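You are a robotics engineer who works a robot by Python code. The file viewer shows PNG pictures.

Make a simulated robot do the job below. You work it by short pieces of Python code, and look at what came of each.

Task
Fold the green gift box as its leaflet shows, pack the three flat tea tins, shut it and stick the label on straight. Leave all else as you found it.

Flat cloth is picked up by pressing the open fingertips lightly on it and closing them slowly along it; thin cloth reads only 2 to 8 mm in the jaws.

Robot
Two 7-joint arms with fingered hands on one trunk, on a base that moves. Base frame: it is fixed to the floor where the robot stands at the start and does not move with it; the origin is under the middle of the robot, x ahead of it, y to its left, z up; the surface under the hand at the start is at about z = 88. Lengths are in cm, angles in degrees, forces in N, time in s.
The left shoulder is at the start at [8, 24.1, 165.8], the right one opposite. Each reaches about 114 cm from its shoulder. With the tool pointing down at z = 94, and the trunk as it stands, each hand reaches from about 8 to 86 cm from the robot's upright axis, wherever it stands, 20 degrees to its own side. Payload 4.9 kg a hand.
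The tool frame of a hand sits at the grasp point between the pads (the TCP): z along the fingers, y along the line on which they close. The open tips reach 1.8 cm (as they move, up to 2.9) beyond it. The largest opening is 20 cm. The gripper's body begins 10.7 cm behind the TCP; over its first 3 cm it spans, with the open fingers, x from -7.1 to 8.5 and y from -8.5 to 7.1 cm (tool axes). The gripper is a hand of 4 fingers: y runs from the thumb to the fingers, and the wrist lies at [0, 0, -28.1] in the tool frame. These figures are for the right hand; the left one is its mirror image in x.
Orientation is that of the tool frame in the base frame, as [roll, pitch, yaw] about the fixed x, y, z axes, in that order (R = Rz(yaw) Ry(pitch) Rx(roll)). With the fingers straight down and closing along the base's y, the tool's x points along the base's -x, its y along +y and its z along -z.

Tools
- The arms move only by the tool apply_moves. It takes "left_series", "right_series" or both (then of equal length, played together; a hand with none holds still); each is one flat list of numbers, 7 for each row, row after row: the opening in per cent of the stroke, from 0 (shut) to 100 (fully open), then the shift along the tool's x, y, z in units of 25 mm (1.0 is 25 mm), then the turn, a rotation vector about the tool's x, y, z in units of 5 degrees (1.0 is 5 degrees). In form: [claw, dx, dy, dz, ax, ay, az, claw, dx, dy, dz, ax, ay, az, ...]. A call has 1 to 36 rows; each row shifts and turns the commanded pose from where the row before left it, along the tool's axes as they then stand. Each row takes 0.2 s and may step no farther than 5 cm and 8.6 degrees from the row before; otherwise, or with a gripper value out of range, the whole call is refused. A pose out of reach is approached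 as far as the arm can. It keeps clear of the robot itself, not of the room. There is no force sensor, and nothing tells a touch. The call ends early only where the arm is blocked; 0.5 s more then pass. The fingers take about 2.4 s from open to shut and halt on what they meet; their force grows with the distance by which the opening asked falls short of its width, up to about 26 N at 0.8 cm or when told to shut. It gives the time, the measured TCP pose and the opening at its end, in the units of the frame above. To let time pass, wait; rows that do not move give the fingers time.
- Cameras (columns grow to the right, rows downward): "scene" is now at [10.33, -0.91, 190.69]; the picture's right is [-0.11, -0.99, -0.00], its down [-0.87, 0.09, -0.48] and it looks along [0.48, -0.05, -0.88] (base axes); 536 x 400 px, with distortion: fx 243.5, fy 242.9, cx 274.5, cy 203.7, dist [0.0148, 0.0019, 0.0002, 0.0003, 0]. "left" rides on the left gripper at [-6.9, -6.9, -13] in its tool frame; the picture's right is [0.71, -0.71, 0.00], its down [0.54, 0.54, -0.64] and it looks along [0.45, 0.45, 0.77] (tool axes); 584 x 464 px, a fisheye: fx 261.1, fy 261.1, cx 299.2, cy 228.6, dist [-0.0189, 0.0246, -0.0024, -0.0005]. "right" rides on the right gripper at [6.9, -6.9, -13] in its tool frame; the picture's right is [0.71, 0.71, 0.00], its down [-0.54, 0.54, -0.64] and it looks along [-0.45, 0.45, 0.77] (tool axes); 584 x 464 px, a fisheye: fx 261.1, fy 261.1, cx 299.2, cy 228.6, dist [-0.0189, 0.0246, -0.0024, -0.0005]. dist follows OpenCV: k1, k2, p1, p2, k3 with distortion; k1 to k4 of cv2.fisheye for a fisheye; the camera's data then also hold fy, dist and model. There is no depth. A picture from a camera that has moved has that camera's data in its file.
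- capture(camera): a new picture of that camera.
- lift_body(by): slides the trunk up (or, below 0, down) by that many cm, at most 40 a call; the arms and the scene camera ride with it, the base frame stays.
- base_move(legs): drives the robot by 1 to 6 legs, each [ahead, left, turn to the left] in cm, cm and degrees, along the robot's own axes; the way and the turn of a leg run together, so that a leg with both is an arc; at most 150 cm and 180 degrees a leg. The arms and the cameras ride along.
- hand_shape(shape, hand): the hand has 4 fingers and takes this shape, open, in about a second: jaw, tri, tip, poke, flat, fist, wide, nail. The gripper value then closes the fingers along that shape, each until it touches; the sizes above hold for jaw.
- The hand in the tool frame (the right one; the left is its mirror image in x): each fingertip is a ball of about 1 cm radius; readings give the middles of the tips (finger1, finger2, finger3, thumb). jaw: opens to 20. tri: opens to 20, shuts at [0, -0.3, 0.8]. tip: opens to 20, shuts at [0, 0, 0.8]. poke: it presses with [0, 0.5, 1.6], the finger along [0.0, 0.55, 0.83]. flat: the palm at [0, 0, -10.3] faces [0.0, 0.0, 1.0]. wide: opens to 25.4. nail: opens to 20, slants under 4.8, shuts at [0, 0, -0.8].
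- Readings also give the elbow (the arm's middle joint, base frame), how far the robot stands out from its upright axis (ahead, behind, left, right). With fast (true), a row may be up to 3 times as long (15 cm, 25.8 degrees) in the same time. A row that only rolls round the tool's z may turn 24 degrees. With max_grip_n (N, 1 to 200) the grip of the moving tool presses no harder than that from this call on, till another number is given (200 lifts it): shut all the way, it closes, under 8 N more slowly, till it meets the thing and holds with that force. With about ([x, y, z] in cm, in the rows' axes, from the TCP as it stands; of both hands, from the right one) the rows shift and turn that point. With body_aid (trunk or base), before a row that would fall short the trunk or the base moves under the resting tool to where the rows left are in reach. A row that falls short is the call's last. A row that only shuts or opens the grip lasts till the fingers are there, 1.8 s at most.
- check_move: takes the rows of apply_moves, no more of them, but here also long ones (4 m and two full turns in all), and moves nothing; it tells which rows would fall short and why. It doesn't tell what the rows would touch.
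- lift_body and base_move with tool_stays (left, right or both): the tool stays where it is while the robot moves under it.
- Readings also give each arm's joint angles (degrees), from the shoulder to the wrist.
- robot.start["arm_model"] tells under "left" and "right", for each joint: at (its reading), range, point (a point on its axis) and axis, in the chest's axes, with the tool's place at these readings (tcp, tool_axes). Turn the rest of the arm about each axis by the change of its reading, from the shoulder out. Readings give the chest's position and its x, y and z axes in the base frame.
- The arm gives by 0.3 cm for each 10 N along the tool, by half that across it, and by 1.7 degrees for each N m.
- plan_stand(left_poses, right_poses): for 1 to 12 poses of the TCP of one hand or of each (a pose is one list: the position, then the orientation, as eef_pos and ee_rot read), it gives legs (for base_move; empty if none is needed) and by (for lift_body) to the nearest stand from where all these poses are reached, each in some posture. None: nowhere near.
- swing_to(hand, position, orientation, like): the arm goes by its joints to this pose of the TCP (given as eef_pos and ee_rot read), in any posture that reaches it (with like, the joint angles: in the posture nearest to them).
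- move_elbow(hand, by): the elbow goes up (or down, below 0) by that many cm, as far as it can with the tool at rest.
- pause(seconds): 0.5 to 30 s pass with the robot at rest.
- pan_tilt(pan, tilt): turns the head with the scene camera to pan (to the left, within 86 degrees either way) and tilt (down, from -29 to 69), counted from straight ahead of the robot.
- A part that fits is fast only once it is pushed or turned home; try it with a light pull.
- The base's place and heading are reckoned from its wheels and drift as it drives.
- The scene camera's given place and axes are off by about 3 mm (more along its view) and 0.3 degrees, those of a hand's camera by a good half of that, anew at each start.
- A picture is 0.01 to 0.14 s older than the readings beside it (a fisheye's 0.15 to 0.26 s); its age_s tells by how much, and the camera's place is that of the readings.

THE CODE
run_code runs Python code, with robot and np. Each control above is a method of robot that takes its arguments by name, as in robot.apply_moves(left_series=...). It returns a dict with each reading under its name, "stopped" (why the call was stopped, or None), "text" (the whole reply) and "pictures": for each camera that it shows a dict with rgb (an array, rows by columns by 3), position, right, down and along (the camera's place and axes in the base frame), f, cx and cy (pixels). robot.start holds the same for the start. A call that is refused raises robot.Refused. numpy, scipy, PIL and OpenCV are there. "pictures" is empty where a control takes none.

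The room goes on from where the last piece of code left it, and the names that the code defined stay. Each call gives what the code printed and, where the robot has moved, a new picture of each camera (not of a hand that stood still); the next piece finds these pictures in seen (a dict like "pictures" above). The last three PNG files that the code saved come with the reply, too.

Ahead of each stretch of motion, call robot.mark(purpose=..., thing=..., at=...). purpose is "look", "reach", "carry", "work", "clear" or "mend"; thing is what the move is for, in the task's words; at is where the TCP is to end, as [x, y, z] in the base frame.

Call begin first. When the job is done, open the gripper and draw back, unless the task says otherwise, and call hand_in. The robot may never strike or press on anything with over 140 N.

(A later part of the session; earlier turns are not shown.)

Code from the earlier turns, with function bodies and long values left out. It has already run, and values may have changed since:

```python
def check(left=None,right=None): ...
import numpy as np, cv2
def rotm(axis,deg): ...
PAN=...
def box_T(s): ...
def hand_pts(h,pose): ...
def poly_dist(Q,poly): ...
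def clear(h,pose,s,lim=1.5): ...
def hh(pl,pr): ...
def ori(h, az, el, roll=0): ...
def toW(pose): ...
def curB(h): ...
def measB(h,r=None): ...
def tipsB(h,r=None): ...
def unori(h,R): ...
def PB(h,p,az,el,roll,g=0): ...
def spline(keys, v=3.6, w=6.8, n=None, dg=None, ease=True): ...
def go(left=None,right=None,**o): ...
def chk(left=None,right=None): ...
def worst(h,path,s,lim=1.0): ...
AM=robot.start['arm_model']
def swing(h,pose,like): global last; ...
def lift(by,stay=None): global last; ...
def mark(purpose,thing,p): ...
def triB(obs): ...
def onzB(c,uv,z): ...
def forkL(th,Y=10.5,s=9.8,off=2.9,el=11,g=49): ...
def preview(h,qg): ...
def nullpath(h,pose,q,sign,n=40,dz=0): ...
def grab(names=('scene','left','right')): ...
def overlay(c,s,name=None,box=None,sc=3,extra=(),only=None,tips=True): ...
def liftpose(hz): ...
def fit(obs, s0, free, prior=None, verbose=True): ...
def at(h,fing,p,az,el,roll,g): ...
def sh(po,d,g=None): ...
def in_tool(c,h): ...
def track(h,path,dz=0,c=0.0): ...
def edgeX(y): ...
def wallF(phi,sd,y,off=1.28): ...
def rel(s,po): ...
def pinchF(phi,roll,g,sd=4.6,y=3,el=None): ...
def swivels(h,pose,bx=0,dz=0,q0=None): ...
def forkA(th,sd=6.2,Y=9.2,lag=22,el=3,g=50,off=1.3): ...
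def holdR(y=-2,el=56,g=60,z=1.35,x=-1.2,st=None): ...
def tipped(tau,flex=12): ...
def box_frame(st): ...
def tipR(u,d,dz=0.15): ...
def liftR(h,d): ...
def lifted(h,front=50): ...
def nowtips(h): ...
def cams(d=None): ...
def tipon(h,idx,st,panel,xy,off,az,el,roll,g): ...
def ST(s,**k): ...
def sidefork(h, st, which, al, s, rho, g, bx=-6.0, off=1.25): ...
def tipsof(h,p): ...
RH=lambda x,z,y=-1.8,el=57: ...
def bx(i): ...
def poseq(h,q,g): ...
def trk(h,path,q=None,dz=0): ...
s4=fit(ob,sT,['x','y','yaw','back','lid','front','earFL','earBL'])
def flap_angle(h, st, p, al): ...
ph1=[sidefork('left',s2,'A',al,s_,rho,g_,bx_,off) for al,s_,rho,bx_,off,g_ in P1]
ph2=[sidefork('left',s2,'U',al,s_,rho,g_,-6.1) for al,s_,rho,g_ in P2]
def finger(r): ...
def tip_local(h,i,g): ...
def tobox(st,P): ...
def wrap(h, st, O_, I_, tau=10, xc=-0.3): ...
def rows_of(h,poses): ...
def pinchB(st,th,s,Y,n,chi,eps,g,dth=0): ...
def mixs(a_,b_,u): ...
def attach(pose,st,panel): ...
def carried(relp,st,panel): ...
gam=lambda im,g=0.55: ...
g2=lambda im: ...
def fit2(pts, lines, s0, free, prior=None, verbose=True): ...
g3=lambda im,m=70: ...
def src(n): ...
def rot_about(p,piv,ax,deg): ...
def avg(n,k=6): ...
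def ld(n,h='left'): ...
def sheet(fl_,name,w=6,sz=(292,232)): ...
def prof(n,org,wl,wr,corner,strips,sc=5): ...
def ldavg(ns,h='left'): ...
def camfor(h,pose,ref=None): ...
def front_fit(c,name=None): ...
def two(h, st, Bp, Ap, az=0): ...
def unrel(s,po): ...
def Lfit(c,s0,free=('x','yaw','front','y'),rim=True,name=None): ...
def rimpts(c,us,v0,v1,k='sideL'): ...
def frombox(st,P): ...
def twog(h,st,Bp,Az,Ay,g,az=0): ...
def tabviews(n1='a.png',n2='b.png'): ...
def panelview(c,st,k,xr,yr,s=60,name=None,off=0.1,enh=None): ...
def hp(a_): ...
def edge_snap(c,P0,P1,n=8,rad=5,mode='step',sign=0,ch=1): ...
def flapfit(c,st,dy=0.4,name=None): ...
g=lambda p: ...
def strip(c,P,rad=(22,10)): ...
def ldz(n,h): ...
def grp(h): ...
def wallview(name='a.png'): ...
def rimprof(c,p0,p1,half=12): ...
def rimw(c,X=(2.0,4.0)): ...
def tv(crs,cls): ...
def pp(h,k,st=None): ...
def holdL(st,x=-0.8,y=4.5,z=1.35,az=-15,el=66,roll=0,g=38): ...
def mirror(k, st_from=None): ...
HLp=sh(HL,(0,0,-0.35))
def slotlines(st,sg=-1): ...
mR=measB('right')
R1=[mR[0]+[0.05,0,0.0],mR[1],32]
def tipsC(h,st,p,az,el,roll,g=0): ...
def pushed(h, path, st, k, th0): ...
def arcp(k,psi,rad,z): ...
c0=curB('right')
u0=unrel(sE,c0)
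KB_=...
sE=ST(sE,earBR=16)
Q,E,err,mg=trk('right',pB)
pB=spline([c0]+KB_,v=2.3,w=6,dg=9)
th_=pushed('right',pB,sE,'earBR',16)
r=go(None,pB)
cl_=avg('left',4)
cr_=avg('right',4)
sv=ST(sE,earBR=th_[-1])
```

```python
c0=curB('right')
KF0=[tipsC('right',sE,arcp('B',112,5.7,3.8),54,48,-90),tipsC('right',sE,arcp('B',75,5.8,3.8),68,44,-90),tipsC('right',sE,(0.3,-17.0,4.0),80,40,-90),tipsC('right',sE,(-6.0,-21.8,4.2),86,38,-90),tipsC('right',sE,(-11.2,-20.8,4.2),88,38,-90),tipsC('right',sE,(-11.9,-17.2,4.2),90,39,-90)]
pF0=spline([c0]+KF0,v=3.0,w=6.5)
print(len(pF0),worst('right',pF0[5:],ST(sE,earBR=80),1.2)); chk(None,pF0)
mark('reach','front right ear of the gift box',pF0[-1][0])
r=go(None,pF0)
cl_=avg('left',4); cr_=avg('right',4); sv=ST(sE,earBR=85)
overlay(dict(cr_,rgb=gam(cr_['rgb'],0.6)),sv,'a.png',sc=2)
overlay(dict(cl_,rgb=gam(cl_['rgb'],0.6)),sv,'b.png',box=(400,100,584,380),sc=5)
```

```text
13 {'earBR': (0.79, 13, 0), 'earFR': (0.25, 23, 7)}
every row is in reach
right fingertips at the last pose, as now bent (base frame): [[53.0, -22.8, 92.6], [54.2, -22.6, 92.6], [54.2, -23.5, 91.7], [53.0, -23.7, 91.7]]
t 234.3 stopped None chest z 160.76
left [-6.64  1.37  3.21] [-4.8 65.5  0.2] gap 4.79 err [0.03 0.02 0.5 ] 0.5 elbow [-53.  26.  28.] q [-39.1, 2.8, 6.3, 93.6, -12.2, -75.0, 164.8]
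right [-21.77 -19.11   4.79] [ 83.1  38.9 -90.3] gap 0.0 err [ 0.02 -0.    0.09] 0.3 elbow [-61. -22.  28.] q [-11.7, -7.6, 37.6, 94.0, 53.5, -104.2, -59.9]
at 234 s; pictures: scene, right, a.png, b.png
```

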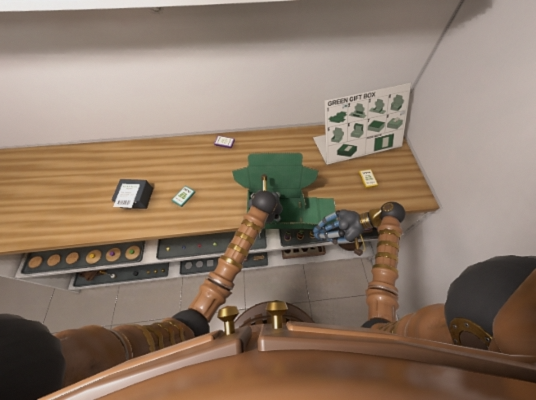

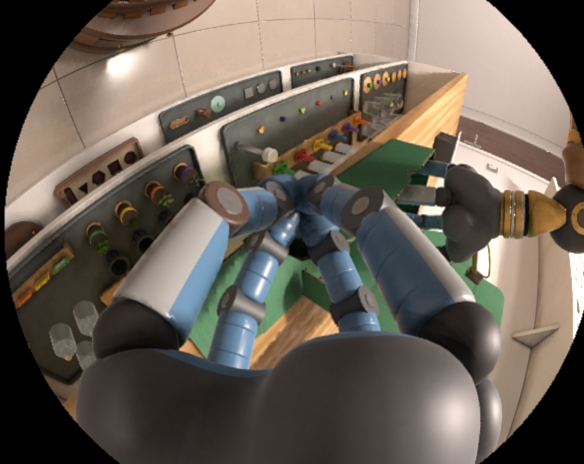

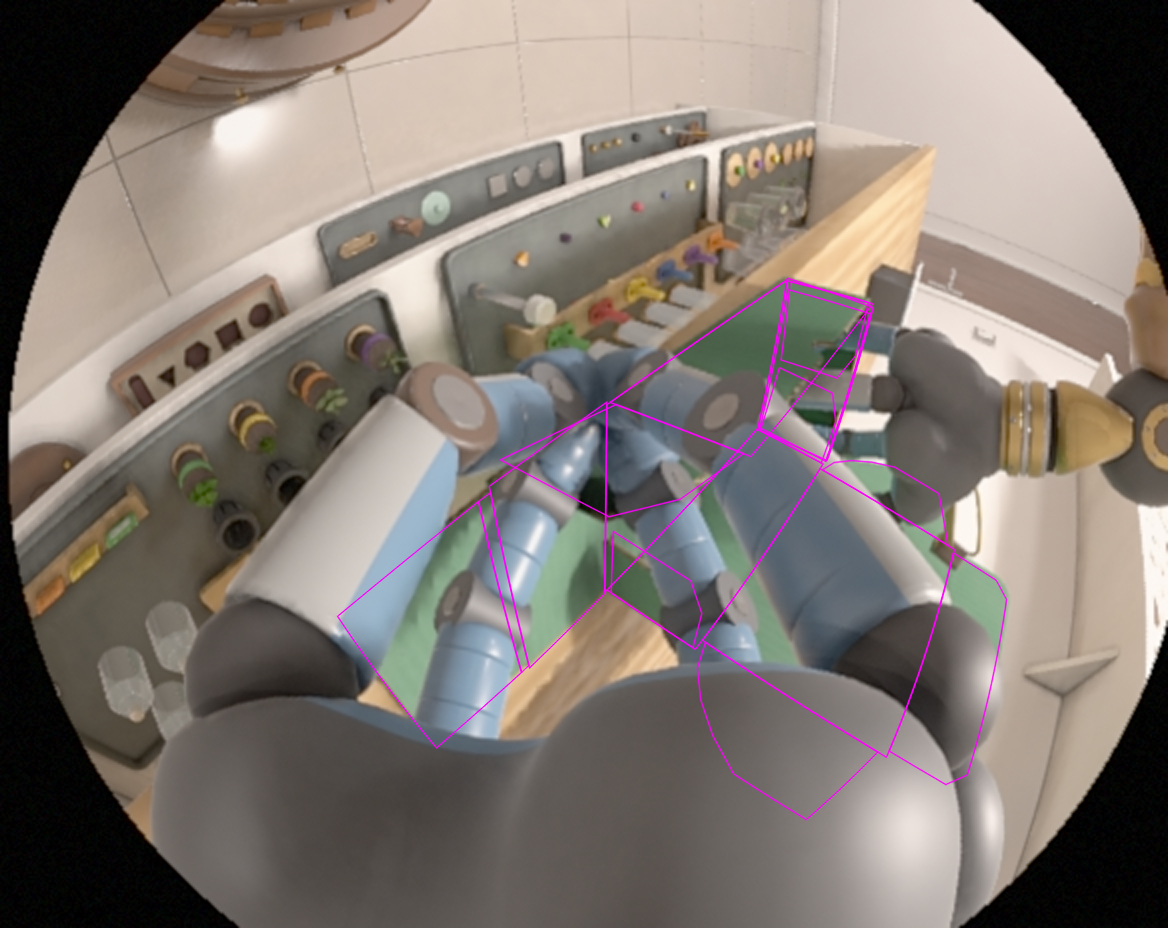

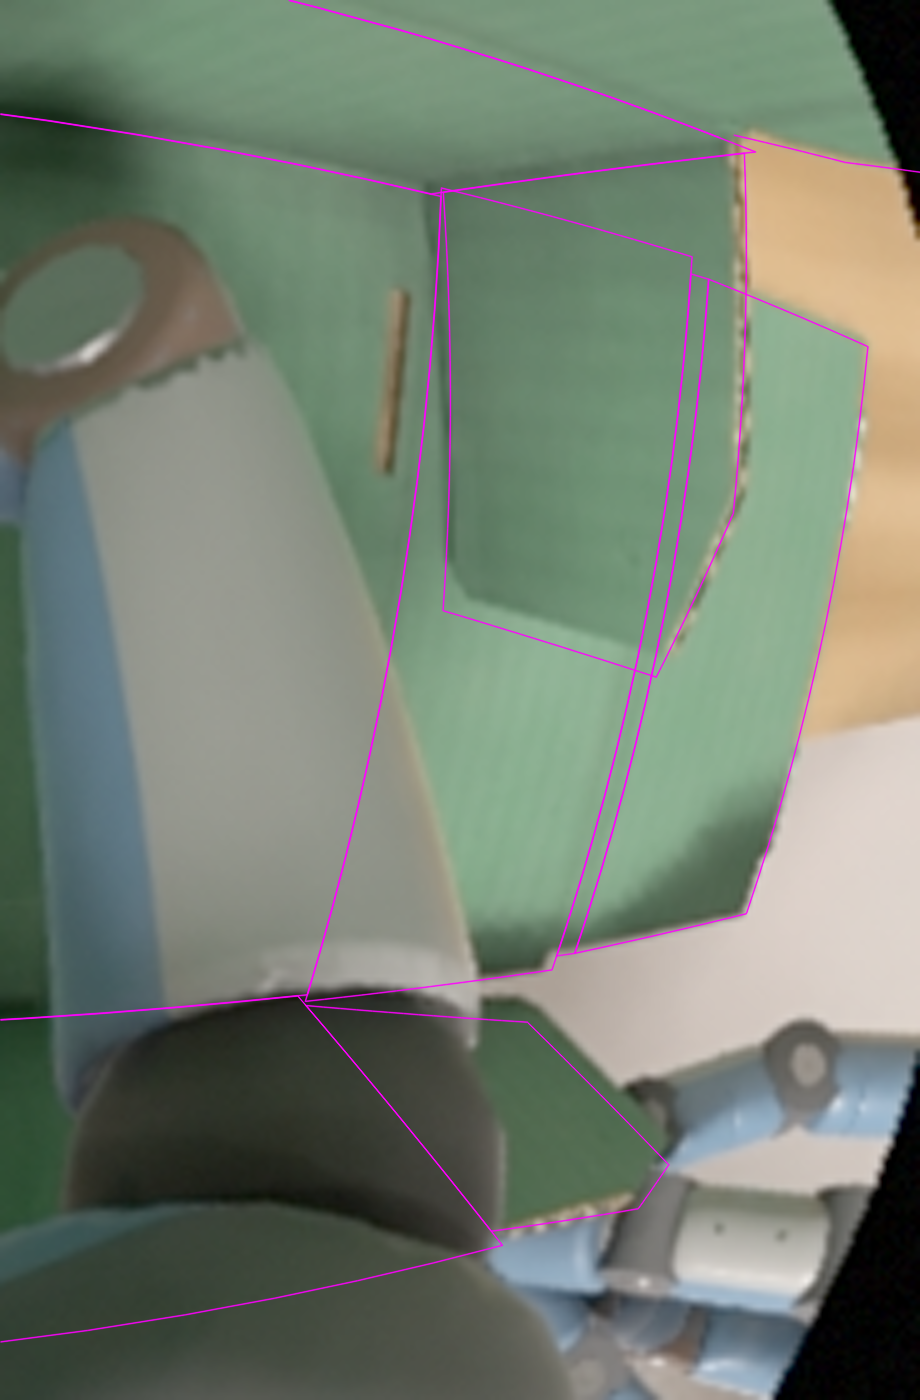

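```python
sE=ST(sE,earBR=83,earFR=-7)
c0=curB('right')
KF=[tipsC('right',sE,arcp('F',-10,5.7,4.2),90,40,-90),tipsC('right',sE,arcp('F',25,5.6,4.2),91,44,-90),tipsC('right',sE,arcp('F',60,5.3,4.3),93,52,-90),tipsC('right',sE,arcp('F',92,5.1,4.5),97,62,-88),tipsC('right',sE,arcp('F',118,5.2,4.8),102,71,-85),tipsC('right',sE,arcp('F',135,5.4,5.0),106,76,-82)]
pF=spline([c0]+KF,v=2.2,w=6); th_=pushed('right',pF,sE,'earFR',-7); print(len(pF),th_)
for i,p in enumerate(pF): print(i,clear('right',p,ST(sE,earFR=th_[i]),0.9),hh(HLp,p))
Q,E,err,mg=trk('right',pF); print(Q[-1].round(0),err,mg); chk(None,pF)
```

```text
10 [2, 19, 38, 54, 78, 96, 120, 140, 154, 164]
0 {'earFR': (0.07, 23)} 14.4
1 {'earFR': (0.08, 23)} 14.0
2 {'earFR': (0.11, 25)} 13.5
3 {'earFR': (0.03, 25)} 12.9
4 {'earFR': (0.08, 27)} 11.1
5 {'earFR': (0.04, 13)} 9.4
6 {'earBR': (0.86, 37), 'earFR': (0.07, 9)} 7.3
7 {'earBR': (0.26, 36), 'earFR': (0.03, 9)} 5.6
8 {'earBR': (0.72, 36), 'earFR': (0.04, 9)} 3.9
9 {'earFR': (0.03, 11)} 2.3
[ -27.    3.   24.   99.   13. -104.  -42.] 3.5663400973857374e-07 9.314662202077969
every row is in reach
right fingertips at the last pose, as now bent (base frame): [[59.7, -12.5, 93.1], [60.8, -12.0, 93.0], [61.1, -13.4, 92.7], [59.8, -13.7, 92.8]]
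at 234 s; pictures: scene
```

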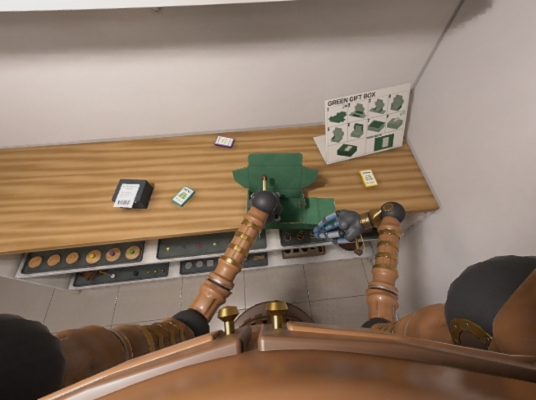

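```python
pF=spline([c0]+KF,v=1.9,w=5.5)
mark('work','front right ear of the gift box',pF[-1][0])
r=go(None,pF)
print('tips',tobox(sE,tipsB('right')).round(2).tolist())
cl_=avg('left',4); cr_=avg('right',4); sv=ST(sE,earFR=163)
overlay(dict(cr_,rgb=gam(cr_['rgb'],0.6)),sv,'a.png',sc=2)
overlay(dict(cl_,rgb=gam(cl_['rgb'],0.6)),sv,'b.png',sc=2)
```

```text
t 237.6 stopped None chest z 160.76
left [-6.64  1.4   3.18] [-4.8 65.5  0.2] gap 4.85 err [0.03 0.05 0.47] 0.5 elbow [-53.  26.  28.] q [-39.1, 2.7, 6.3, 93.7, -12.3, -75.0, 164.9]
right [-12.96 -10.35   5.8 ] [ 99.5  75.7 -81.9] gap 0.0 err [-0.15 -0.14  0.02] 0.3 elbow [-53. -18.  28.] q [-25.4, 2.1, 22.8, 100.5, 13.8, -104.0, -41.7]
tips [[-4.77, -7.39, 5.13], [-3.52, -7.05, 5.01], [-3.46, -8.34, 4.76], [-4.76, -8.61, 4.8]]
at 238 s; pictures: scene, right, a.png, b.png
```

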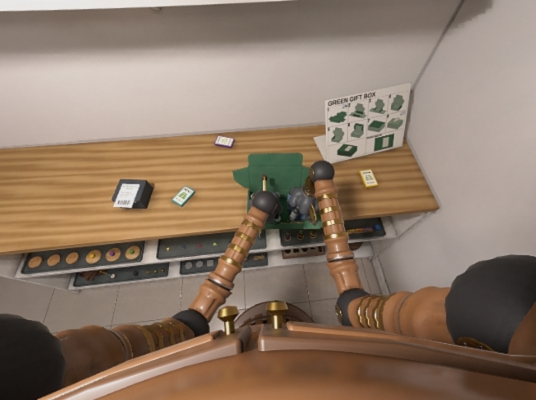

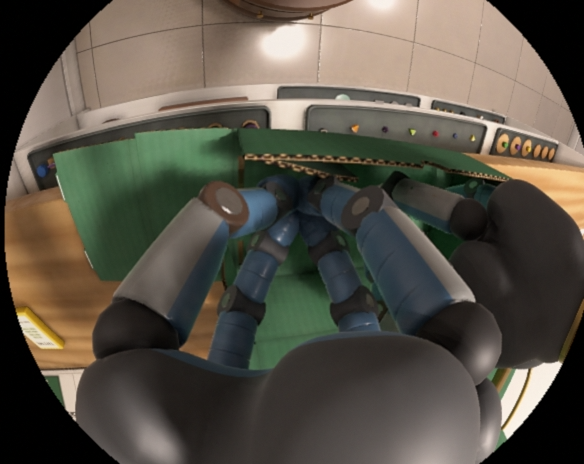

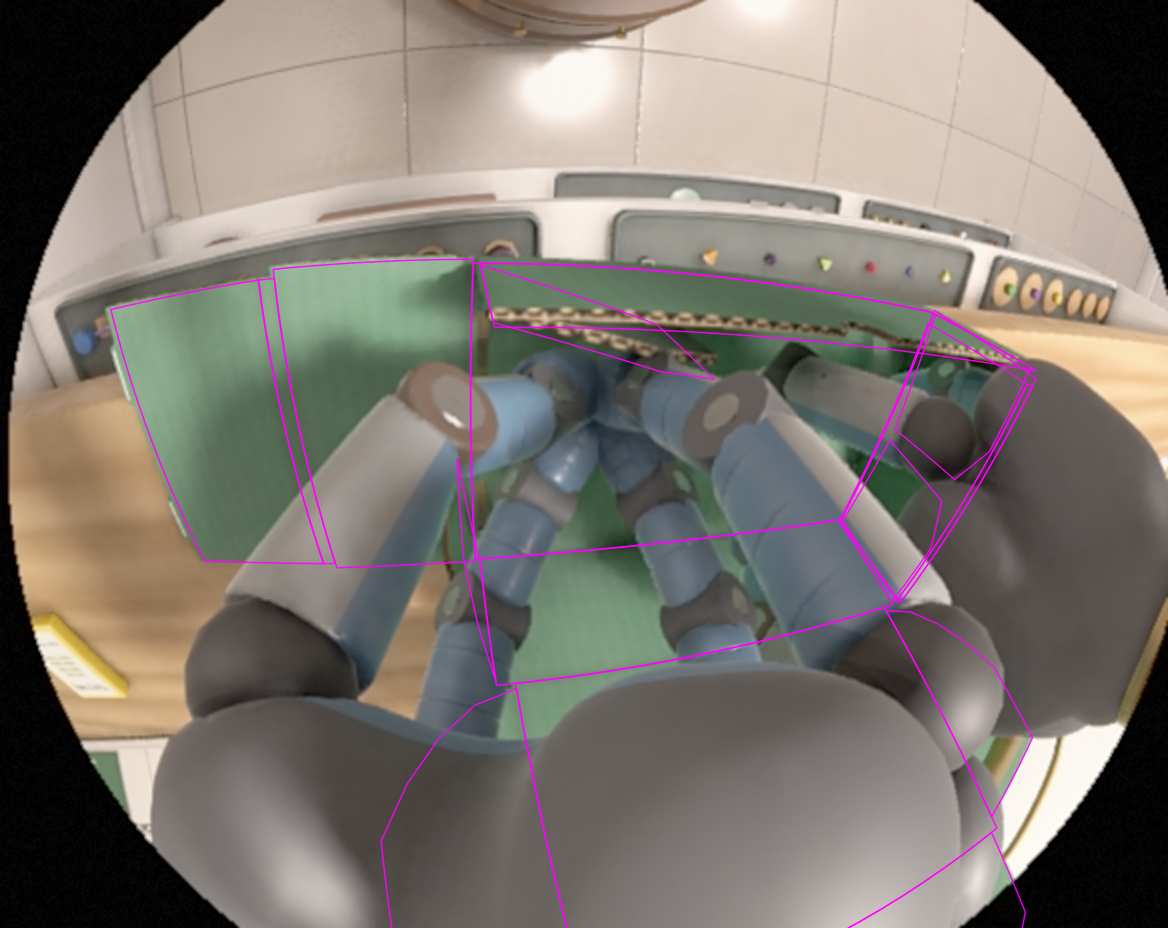

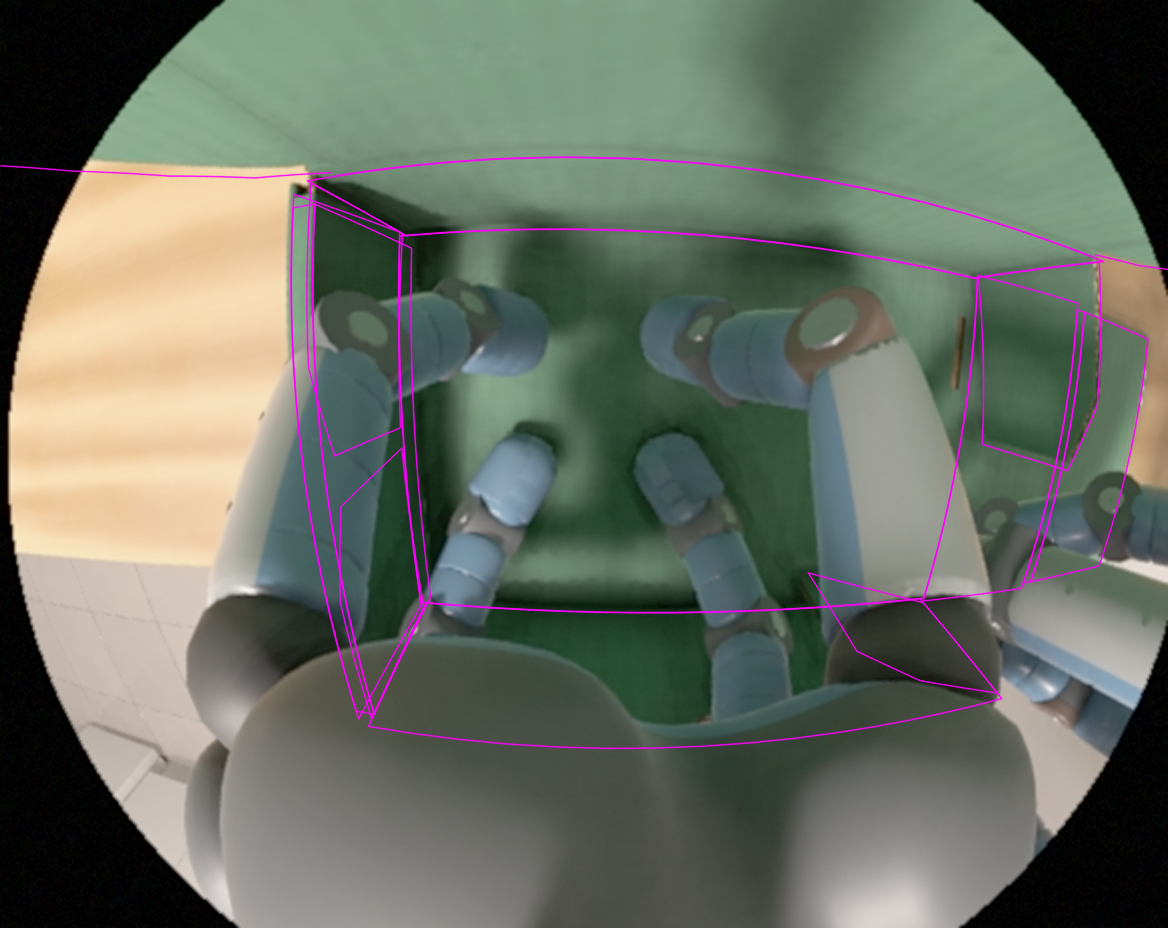

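```python
def rollk(k,n): return [k[0],k[1]@rotm((0,0,1),90*n),k[2]]
sE=ST(sE,earFR=85,front=85.5)
for k in ph1+ph2:
    t_=tobox(s4,tipsof('left',k)); print(t_.round(1).tolist())
FKs=[sh(rel(sE,sh(mirror(unrel(s4,k)),(0.5,0,0))),(0,0,0)) for k in ph1+ph2]
c0=curB('right')
ex1=[tipsC('right',sE,arcp('F',108,5.2,4.8),99,68,-85),tipsC('right',sE,arcp('F',72,5.4,4.8),92,57,-85),tipsC('right',sE,(-5.0,-17.0,5.6),78,48,-78)]
for n in (0,1,-1):
    F_=[rollk(k,n) for k in FKs]; r0_=unori('right',F_[0][1])[2]; r1_=unori('right',F_[-1][1])[2]
    if abs(r0_+80)>130: continue
    pre_=sh(F_[0],rotm((0,0,1),sE['yaw'])@[-5,0,0])
    w_=[rel(sE,PB('right',(-10.5,-20,6.0),48,38,-78+(r0_+78)*0.4,15)),rel(sE,PB('right',(-13,-21,4.0),18,26,-78+(r0_+78)*0.8,24))]
    P_=spline([c0]+ex1+w_+[pre_]+F_,v=3,w=6.5)
    Q,E,err,mg=trk('right',P_); print(n,r0_,r1_,len(P_),'err',round(err,1),'margin',round(mg),'max dq',abs(np.diff(Q,axis=0)).max(0).round(0)); print(Q[::3].round(0))
print(AM['right']['range'])
```

```text
[[-6.5, 23.8, 2.2], [-6.5, 22.7, -2.7], [-6.5, 17.9, -1.6], [-6.5, 18.9, 3.2]]
[[-6.5, 23.6, 3.7], [-6.5, 22.9, -1.2], [-6.5, 18.0, -0.5], [-6.5, 18.7, 4.4]]
[[-6.4, 22.9, 6.0], [-6.4, 23.0, 1.0], [-6.4, 18.1, 0.8], [-6.4, 17.9, 5.8]]
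[[-6.3, 21.8, 8.0], [-6.3, 22.8, 3.1], [-6.3, 17.9, 2.2], [-6.3, 16.9, 7.0]]
[[-6.2, 20.0, 10.1], [-6.2, 21.9, 5.5], [-6.2, 17.3, 3.6], [-6.2, 15.4, 8.2]]
[[-6.1, 19.5, 9.8], [-6.1, 22.5, 5.8], [-6.1, 18.5, 2.8], [-6.2, 15.6, 6.8]]
[[-6.1, 18.9, 8.1], [-6.1, 23.0, 5.4], [-6.1, 20.2, 1.3], [-6.1, 16.1, 4.0]]
[[-6.1, 18.5, 8.1], [-6.1, 23.1, 6.3], [-6.1, 21.3, 1.7], [-6.1, 16.7, 3.4]]
[[-6.1, 17.5, 8.0], [-6.1, 22.5, 7.4], [-6.1, 21.8, 2.5], [-6.1, 16.9, 3.1]]
[[-6.1, 16.5, 7.9], [-6.1, 21.4, 8.5], [-6.1, 21.9, 3.5], [-6.1, 17.0, 3.0]]
[[-6.1, 15.4, 7.7], [-6.1, 20.1, 9.3], [-6.1, 21.7, 4.6], [-6.1, 17.0, 3.0]]
0 12.0 -109.0 65 err 0.0 margin 11 max dq [ 7.  3.  4.  7. 15.  6. 12.]
[[ -25.    2.   23.  100.   14. -104.  -42.]
 [ -21.    3.   28.   97.   22. -103.  -45.]
 [ -16.    2.   32.   94.   32. -102.  -47.]
 [ -14.   -2.   35.   97.   41.  -99.  -39.]
 [ -12.   -8.   35.  100.   48.  -93.  -28.]
 [ -10.  -13.   32.  103.   53.  -86.  -14.]
 [  -6.  -19.   28.  106.   56.  -77.    1.]
 [  -2.  -24.   24.  109.   58.  -70.   13.]
 [   4.  -28.   19.  109.   63.  -61.   21.]
 [  11.  -32.   14.  109.   67.  -51.   31.]
 [  17.  -36.    8.  108.   72.  -41.   39.]
 [  23.  -37.    3.  104.   84.  -33.   35.]
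 [  41.  -34.   -5.   86.  123.  -44.    2.]
 [  50.  -30.  -11.   75.  133.  -52.   -6.]
 [  52.  -30.  -14.   80.  130.  -47.  -13.]
 [  54.  -34.  -16.   87.  125.  -45.  -27.]
 [  57.  -35.  -17.   88.  122.  -46.  -41.]
 [  61.  -34.  -17.   85.  120.  -49.  -57.]
 [  64.  -34.  -17.   84.  118.  -51.  -71.]
 [  66.  -34.  -17.   84.  116.  -52.  -84.]
 [  68.  -35.  -18.   85.  114.  -52.  -96.]
 [  69.  -36.  -18.   86.  112.  -53. -107.]]
-1 -78.0 161.0 51 err 9.3 margin 0 max dq [14.  4.  5.  8. 18. 10. 22.]
[[ -25.    2.   23.  100.   14. -104.  -42.]
 [ -21.    3.   28.   97.   23. -103.  -45.]
 [ -16.    2.   33.   94.   33. -102.  -46.]
 [ -14.   -3.   35.   97.   42.  -98.  -37.]
 [ -12.  -12.   34.  102.   52.  -88.  -26.]
 [  -6.  -24.   26.  108.   59.  -69.  -19.]
 [   2.  -33.   17.  110.   65.  -49.  -18.]
 [   9.  -38.    8.  107.   79.  -28.  -29.]
 [  38.  -35.   -4.   87.  125.  -41.  -84.]
 [  49.  -29.  -12.   74.  135.  -50.  -97.]
 [  51.  -30.  -14.   81.  131.  -46. -106.]
 [  53.  -34.  -16.   88.  126.  -44. -121.]
 [  57.  -34.  -17.   87.  123.  -46. -137.]
 [  61.  -33.  -17.   84.  120.  -49. -154.]
 [  63.  -34.  -17.   84.  118.  -50. -168.]
 [  92.  -40.  -19.   85.   94.  -69. -172.]
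 [  97.  -42.  -19.   86.   90.  -73. -172.]
 [  97.  -43.  -18.   87.   90.  -72. -172.]]
[[-107.0, 107.0], [-66.0, 124.0], [-147.0, 147.0], [2.0, 147.0], [-164.0, 164.0], [-115.0, 115.0], [-172.0, 172.0]]
at 238 s; pictures: none, as the robot has not moved
```

```python
F_=FKs; pre_=sh(F_[0],rotm((0,0,1),sE['yaw'])@[-4.8,0,0.0])
w_=[rel(sE,PB('right',(-10.5,-20,6.4),50,38,-50,13)),rel(sE,PB('right',(-13,-21,4.4),22,27,-12,24))]
P_=spline([c0]+ex1+w_+[pre_,F_[0]],v=3,w=6.8)
print(len(P_)); 
for i,p in enumerate(P_): 
    d=clear('right',p,ST(sE,earFR=85),1.2); print(i,d,hh(HLp,p)) if d else None
Q,E,err,mg=trk('right',P_+spline(F_,v=1.5,w=6)); print(E[::5].round(0)); chk(None,P_+F_[1:])
```

```text
35
0 {'earBR': (0.76, 36), 'earFR': (-0.61, 50)} 3.9
1 {'earBR': (0.29, 36), 'earFR': (-1.07, 37)} 5.2
2 {'earBR': (0.91, 37), 'earFR': (-0.9, 40)} 6.7
3 {'earBR': (1.06, 25), 'earFR': (-1.05, 11)} 8.3
4 {'earBR': (1.13, 25), 'earFR': (-0.22, 27)} 9.6
5 {'earFR': (0.96, 13)} 10.7
33 {'sideR': (0.85, 41), 'inR': (1.16, 13)} 15.7
34 {'sideR': (0.77, 41), 'inR': (0.88, 13)} 15.0
[[-53. -18.  28.]
 [-54. -20.  28.]
 [-64. -22.  28.]
 [-74. -21.  30.]
 [-80. -16.  33.]
 [-81. -10.  34.]
 [-72.  -3.  33.]
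 [-69.  -4.  31.]
 [-70.  -1.  33.]
 [-68.   1.  34.]
 [-67.   2.  34.]
 [-66.   4.  34.]]
right hand would fall short: row 16, 17, 18, 19, 20, 21, 22, 23 (row 16: the arm would meet the robot's body; short by 0.5 cm and 5.0 degrees; another posture of the arm reaches the last pose; with body_aid the robot looks for a place from which the rows are in reach)
right fingertips at the last pose, as now bent (base frame): [[60.0, -23.2, 94.6], [60.2, -24.3, 95.2], [60.2, -24.7, 93.9], [60.0, -23.4, 93.4]]
at 238 s; pictures: scene
```

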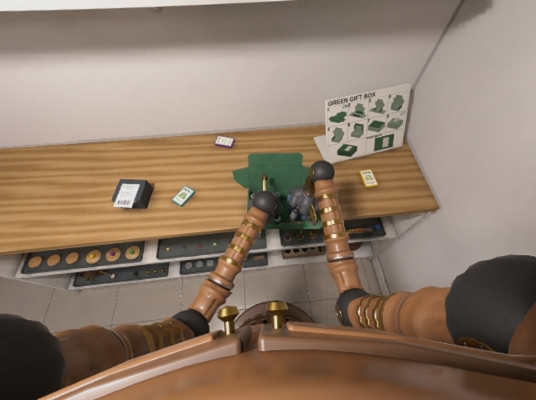

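```python
def chk1(left=None,right=None):
    def thin(s):
        if not s: return None
        k=int(np.ceil(len(s)/36)); s=s[::-1][::k][::-1]; return [toW(p) for p in s]
    return check(thin(left),thin(right)).split('\n')[0]
for azw,elw in((5,26),(0,26),(8,30),(3,22),(-4,26)):
    w_=[rel(sE,PB('right',(-9.5,-20,7.0),42,46,-48,10)),rel(sE,PB('right',(-12.5,-21,5.0),azw,elw,-10,24))]
    P_=spline([c0]+ex1+w_+[pre_,F_[0]],v=3,w=6.8)
    Q,E,err,mg=trk('right',P_+spline(F_,v=1.5,w=6)); print(azw,elw,len(P_),Q[len(P_)].round(0),Q[-1].round(0),E[len(P_)].round(0),abs(np.diff(Q,axis=0)).max(0).round(0)); print('   ',chk1(None,P_+F_[1:]))
```

```text
5 26 37 [ 49. -27. -14.  73. 136. -48.  -8.] [  69.  -37.  -18.   87.  112.  -53. -114.] [-69.  -5.  31.] [22.  3.  5.  7. 31. 17. 22.]
    every row is in reach
0 26 39 [-44. -27.  14.  73.  51.  51. 117.] [-11. -29.   1.  87.  28.  35.   4.] [-71. -31.  31.] [21.  3.  5.  7. 12. 18. 19.]
    every row is in reach
8 30 37 [ 48. -27. -14.  73. 137. -48.  -8.] [  68.  -37.  -18.   87.  113.  -52. -115.] [-70.  -5.  31.] [17.  3.  4.  7. 27. 13. 30.]
    every row is in reach
3 22 36 [ 49. -27. -14.  73. 136. -48.  -8.] [  69.  -37.  -18.   87.  112.  -53. -114.] [-69.  -5.  31.] [14.  3.  3.  8. 22. 11. 20.]
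    every row is in reach
-4 26 40 [-40. -26.  13.  73.  47.  49. 119.] [ -5. -29.  -1.  87.  20.  34.   9.] [-72. -30.  31.] [21.  2.  5.  7.  8. 16. 15.]
    right hand would fall short: row 16, 17, 18, 19, 20, 21, 22, 23, 24, 25 (row 16: the arm would meet the robot's body; short by 0.9 cm and 7.0 degrees; another posture of the arm reaches the last pose; with body_aid the robot looks for a place from which the rows are in reach)
at 238 s; pictures: scene
```

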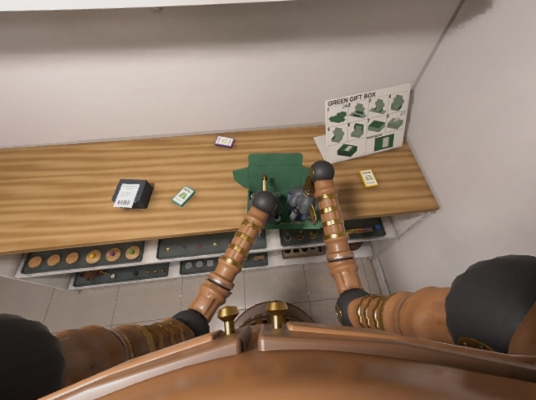

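```python
w_=[rel(sE,PB('right',(-9.5,-20,7.0),42,46,-48,10)),rel(sE,PB('right',(-12.5,-21,5.0),3,26,-10,24))]
P_=spline([c0]+ex1+w_+[pre_],v=3,w=6.9); print(len(P_),chk1(None,P_),worst('right',P_[6:],sE,1.5))
mark('reach','right side wall of the gift box',pre_[0])
r=go(None,P_)
print(r['right_fingertips'])
cl_=avg('left',4); cr_=avg('right',4)
overlay(dict(cr_,rgb=gam(cr_['rgb'],0.6)),sE,'a.png',sc=2)
overlay(dict(cl_,rgb=gam(cl_['rgb'],0.6)),sE,'b.png',sc=2)
```

```text
35 every row is in reach {}
t 245.1 stopped None chest z 160.83
left [-6.65  1.41  3.18] [-4.5 65.7  0.5] gap 4.81 err [0.01 0.05 0.47] 0.4 elbow [-53.  26.  28.] q [-39.1, 2.9, 6.3, 93.4, -12.4, -75.0, 164.9]
right [-21.78 -22.32   0.37] [-6.4  0.2 12.1] gap 5.14 err [ 0.05 -0.18  0.11] 0.2 elbow [-74. -29.  32.] q [-33.9, -30.2, 6.5, 75.8, 44.8, 51.7, 119.4]
[[3.53, 0.07, 0.86], [-0.07, 3.4, 0.75], [-3.32, -0.06, 0.83], [0.04, -3.44, 0.74]]
at 245 s; pictures: scene, right, a.png, b.png
```

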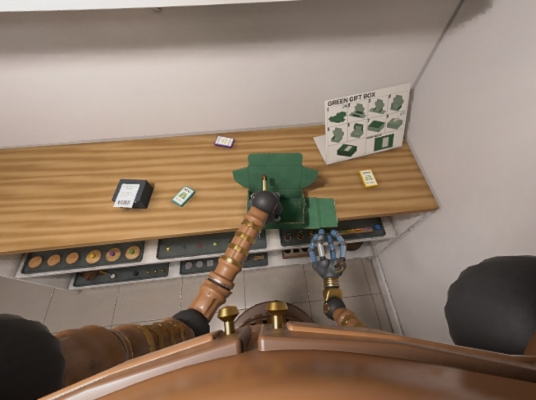

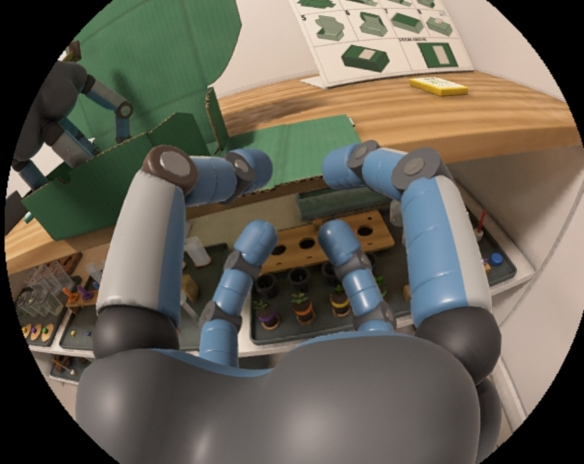

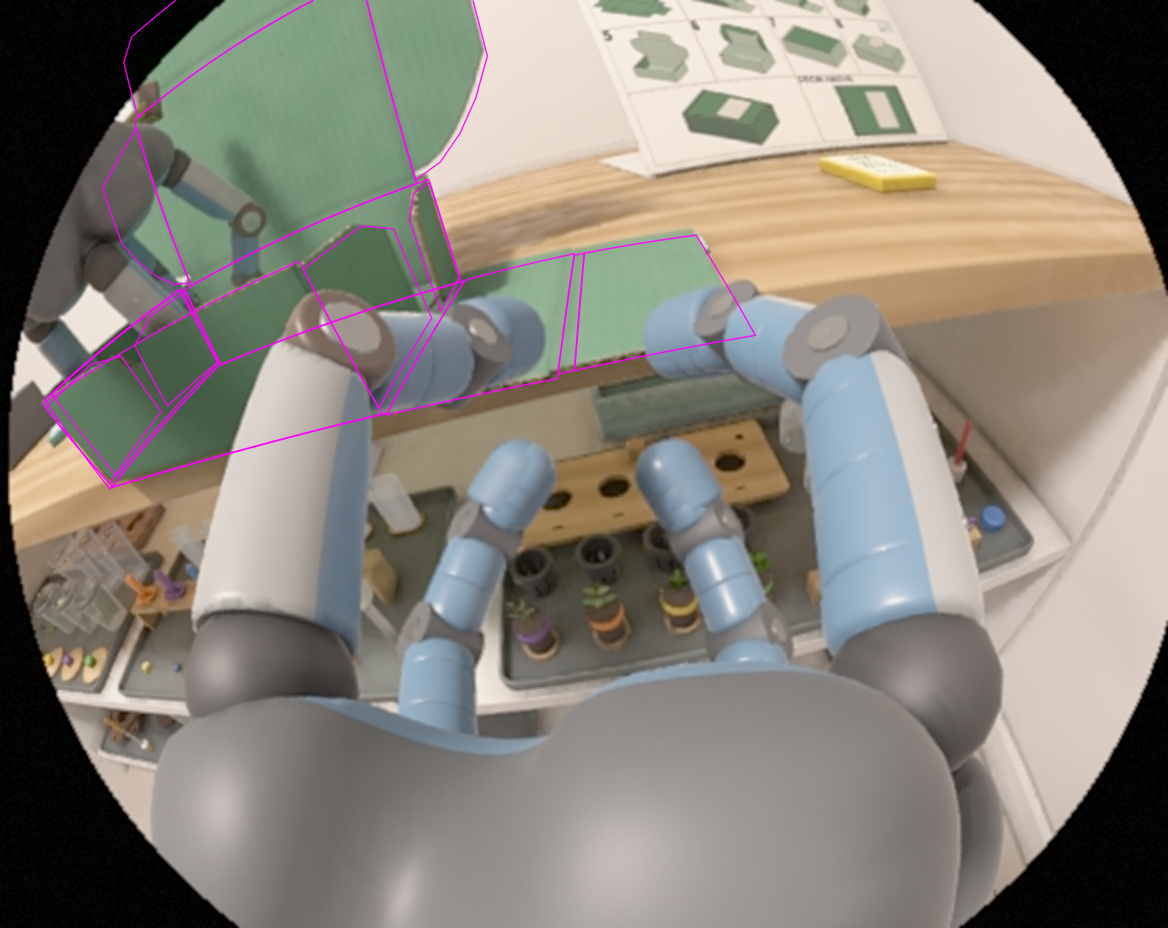

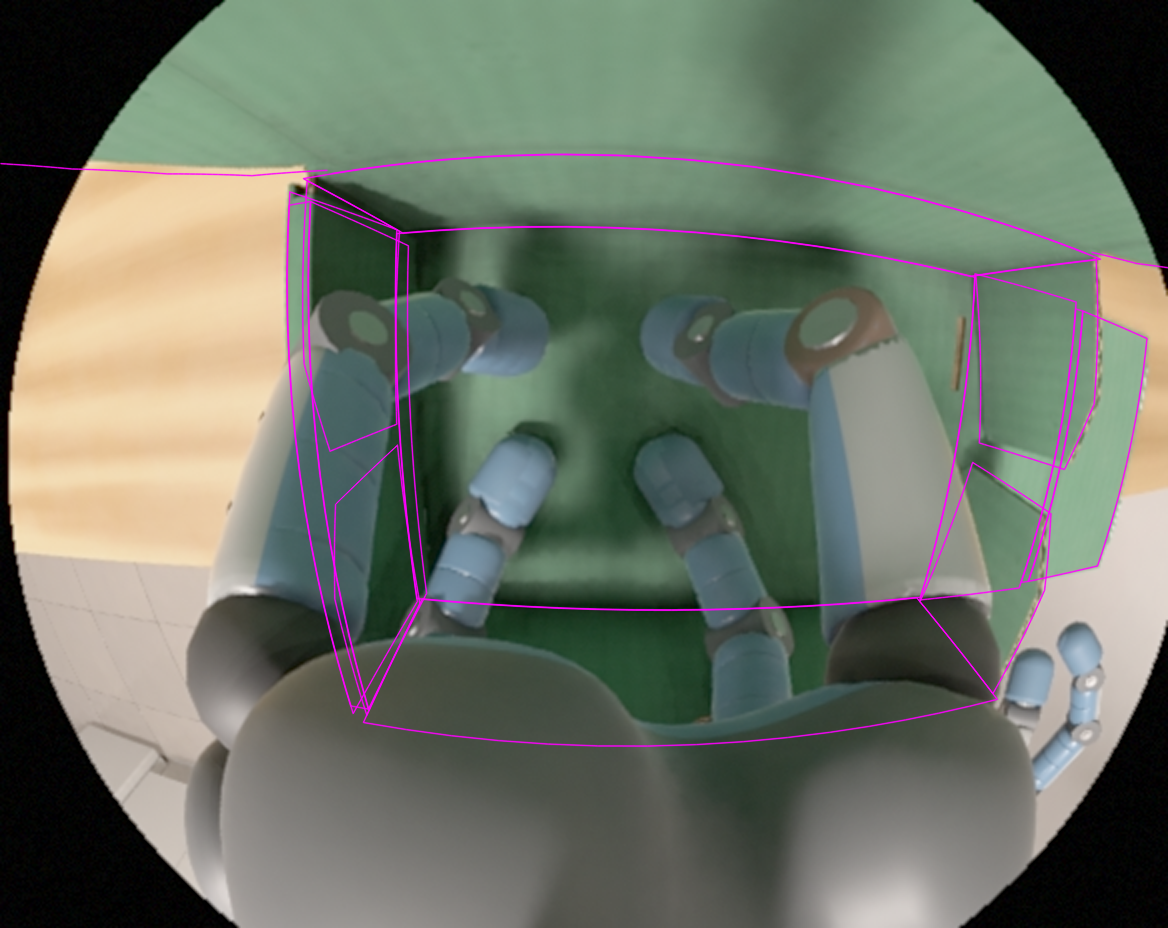

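```python
P_=spline([curB('right'),F_[0]],v=2.2)+spline(F_[:5],v=1.6,w=6)+spline(F_[4:],v=1.6,w=7)
print(len(P_),chk1(None,P_))
mark('work','right side wall of the gift box',P_[-1][0])
r=go(None,P_)
cl_=avg('left',4); cr_=avg('right',4); sv=ST(sE,sideR=17,rimR=50,inR=50)
overlay(dict(cr_,rgb=gam(cr_['rgb'],0.6)),sv,'a.png',sc=2)
overlay(dict(cl_,rgb=gam(cl_['rgb'],0.6)),sv,'b.png',sc=2)
print(tobox(sE,tipsB('right')).round(2).tolist())
```

```text
24 every row is in reach
t 250.4 stopped None chest z 160.88
left [-6.67  1.4   3.2 ] [-5.1 65.5 -0.2] gap 4.73 err [0.   0.05 0.49] 0.5 elbow [-53.  26.  28.] q [-39.1, 2.8, 6.3, 93.4, -12.3, -74.8, 164.9]
right [-16.53 -20.56   6.28] [  -6.7    0.2 -108.7] gap 4.98 err [-0.13 -0.13  0.12] 0.4 elbow [-77. -18.  32.] q [0.5, -29.5, -2.6, 87.2, 13.6, 33.0, 13.5]
[[-5.64, -15.54, 7.9], [-5.66, -20.19, 9.45], [-5.7, -21.61, 4.75], [-5.73, -17.23, 3.26]]
at 250 s; pictures: scene, right, a.png, b.png
```

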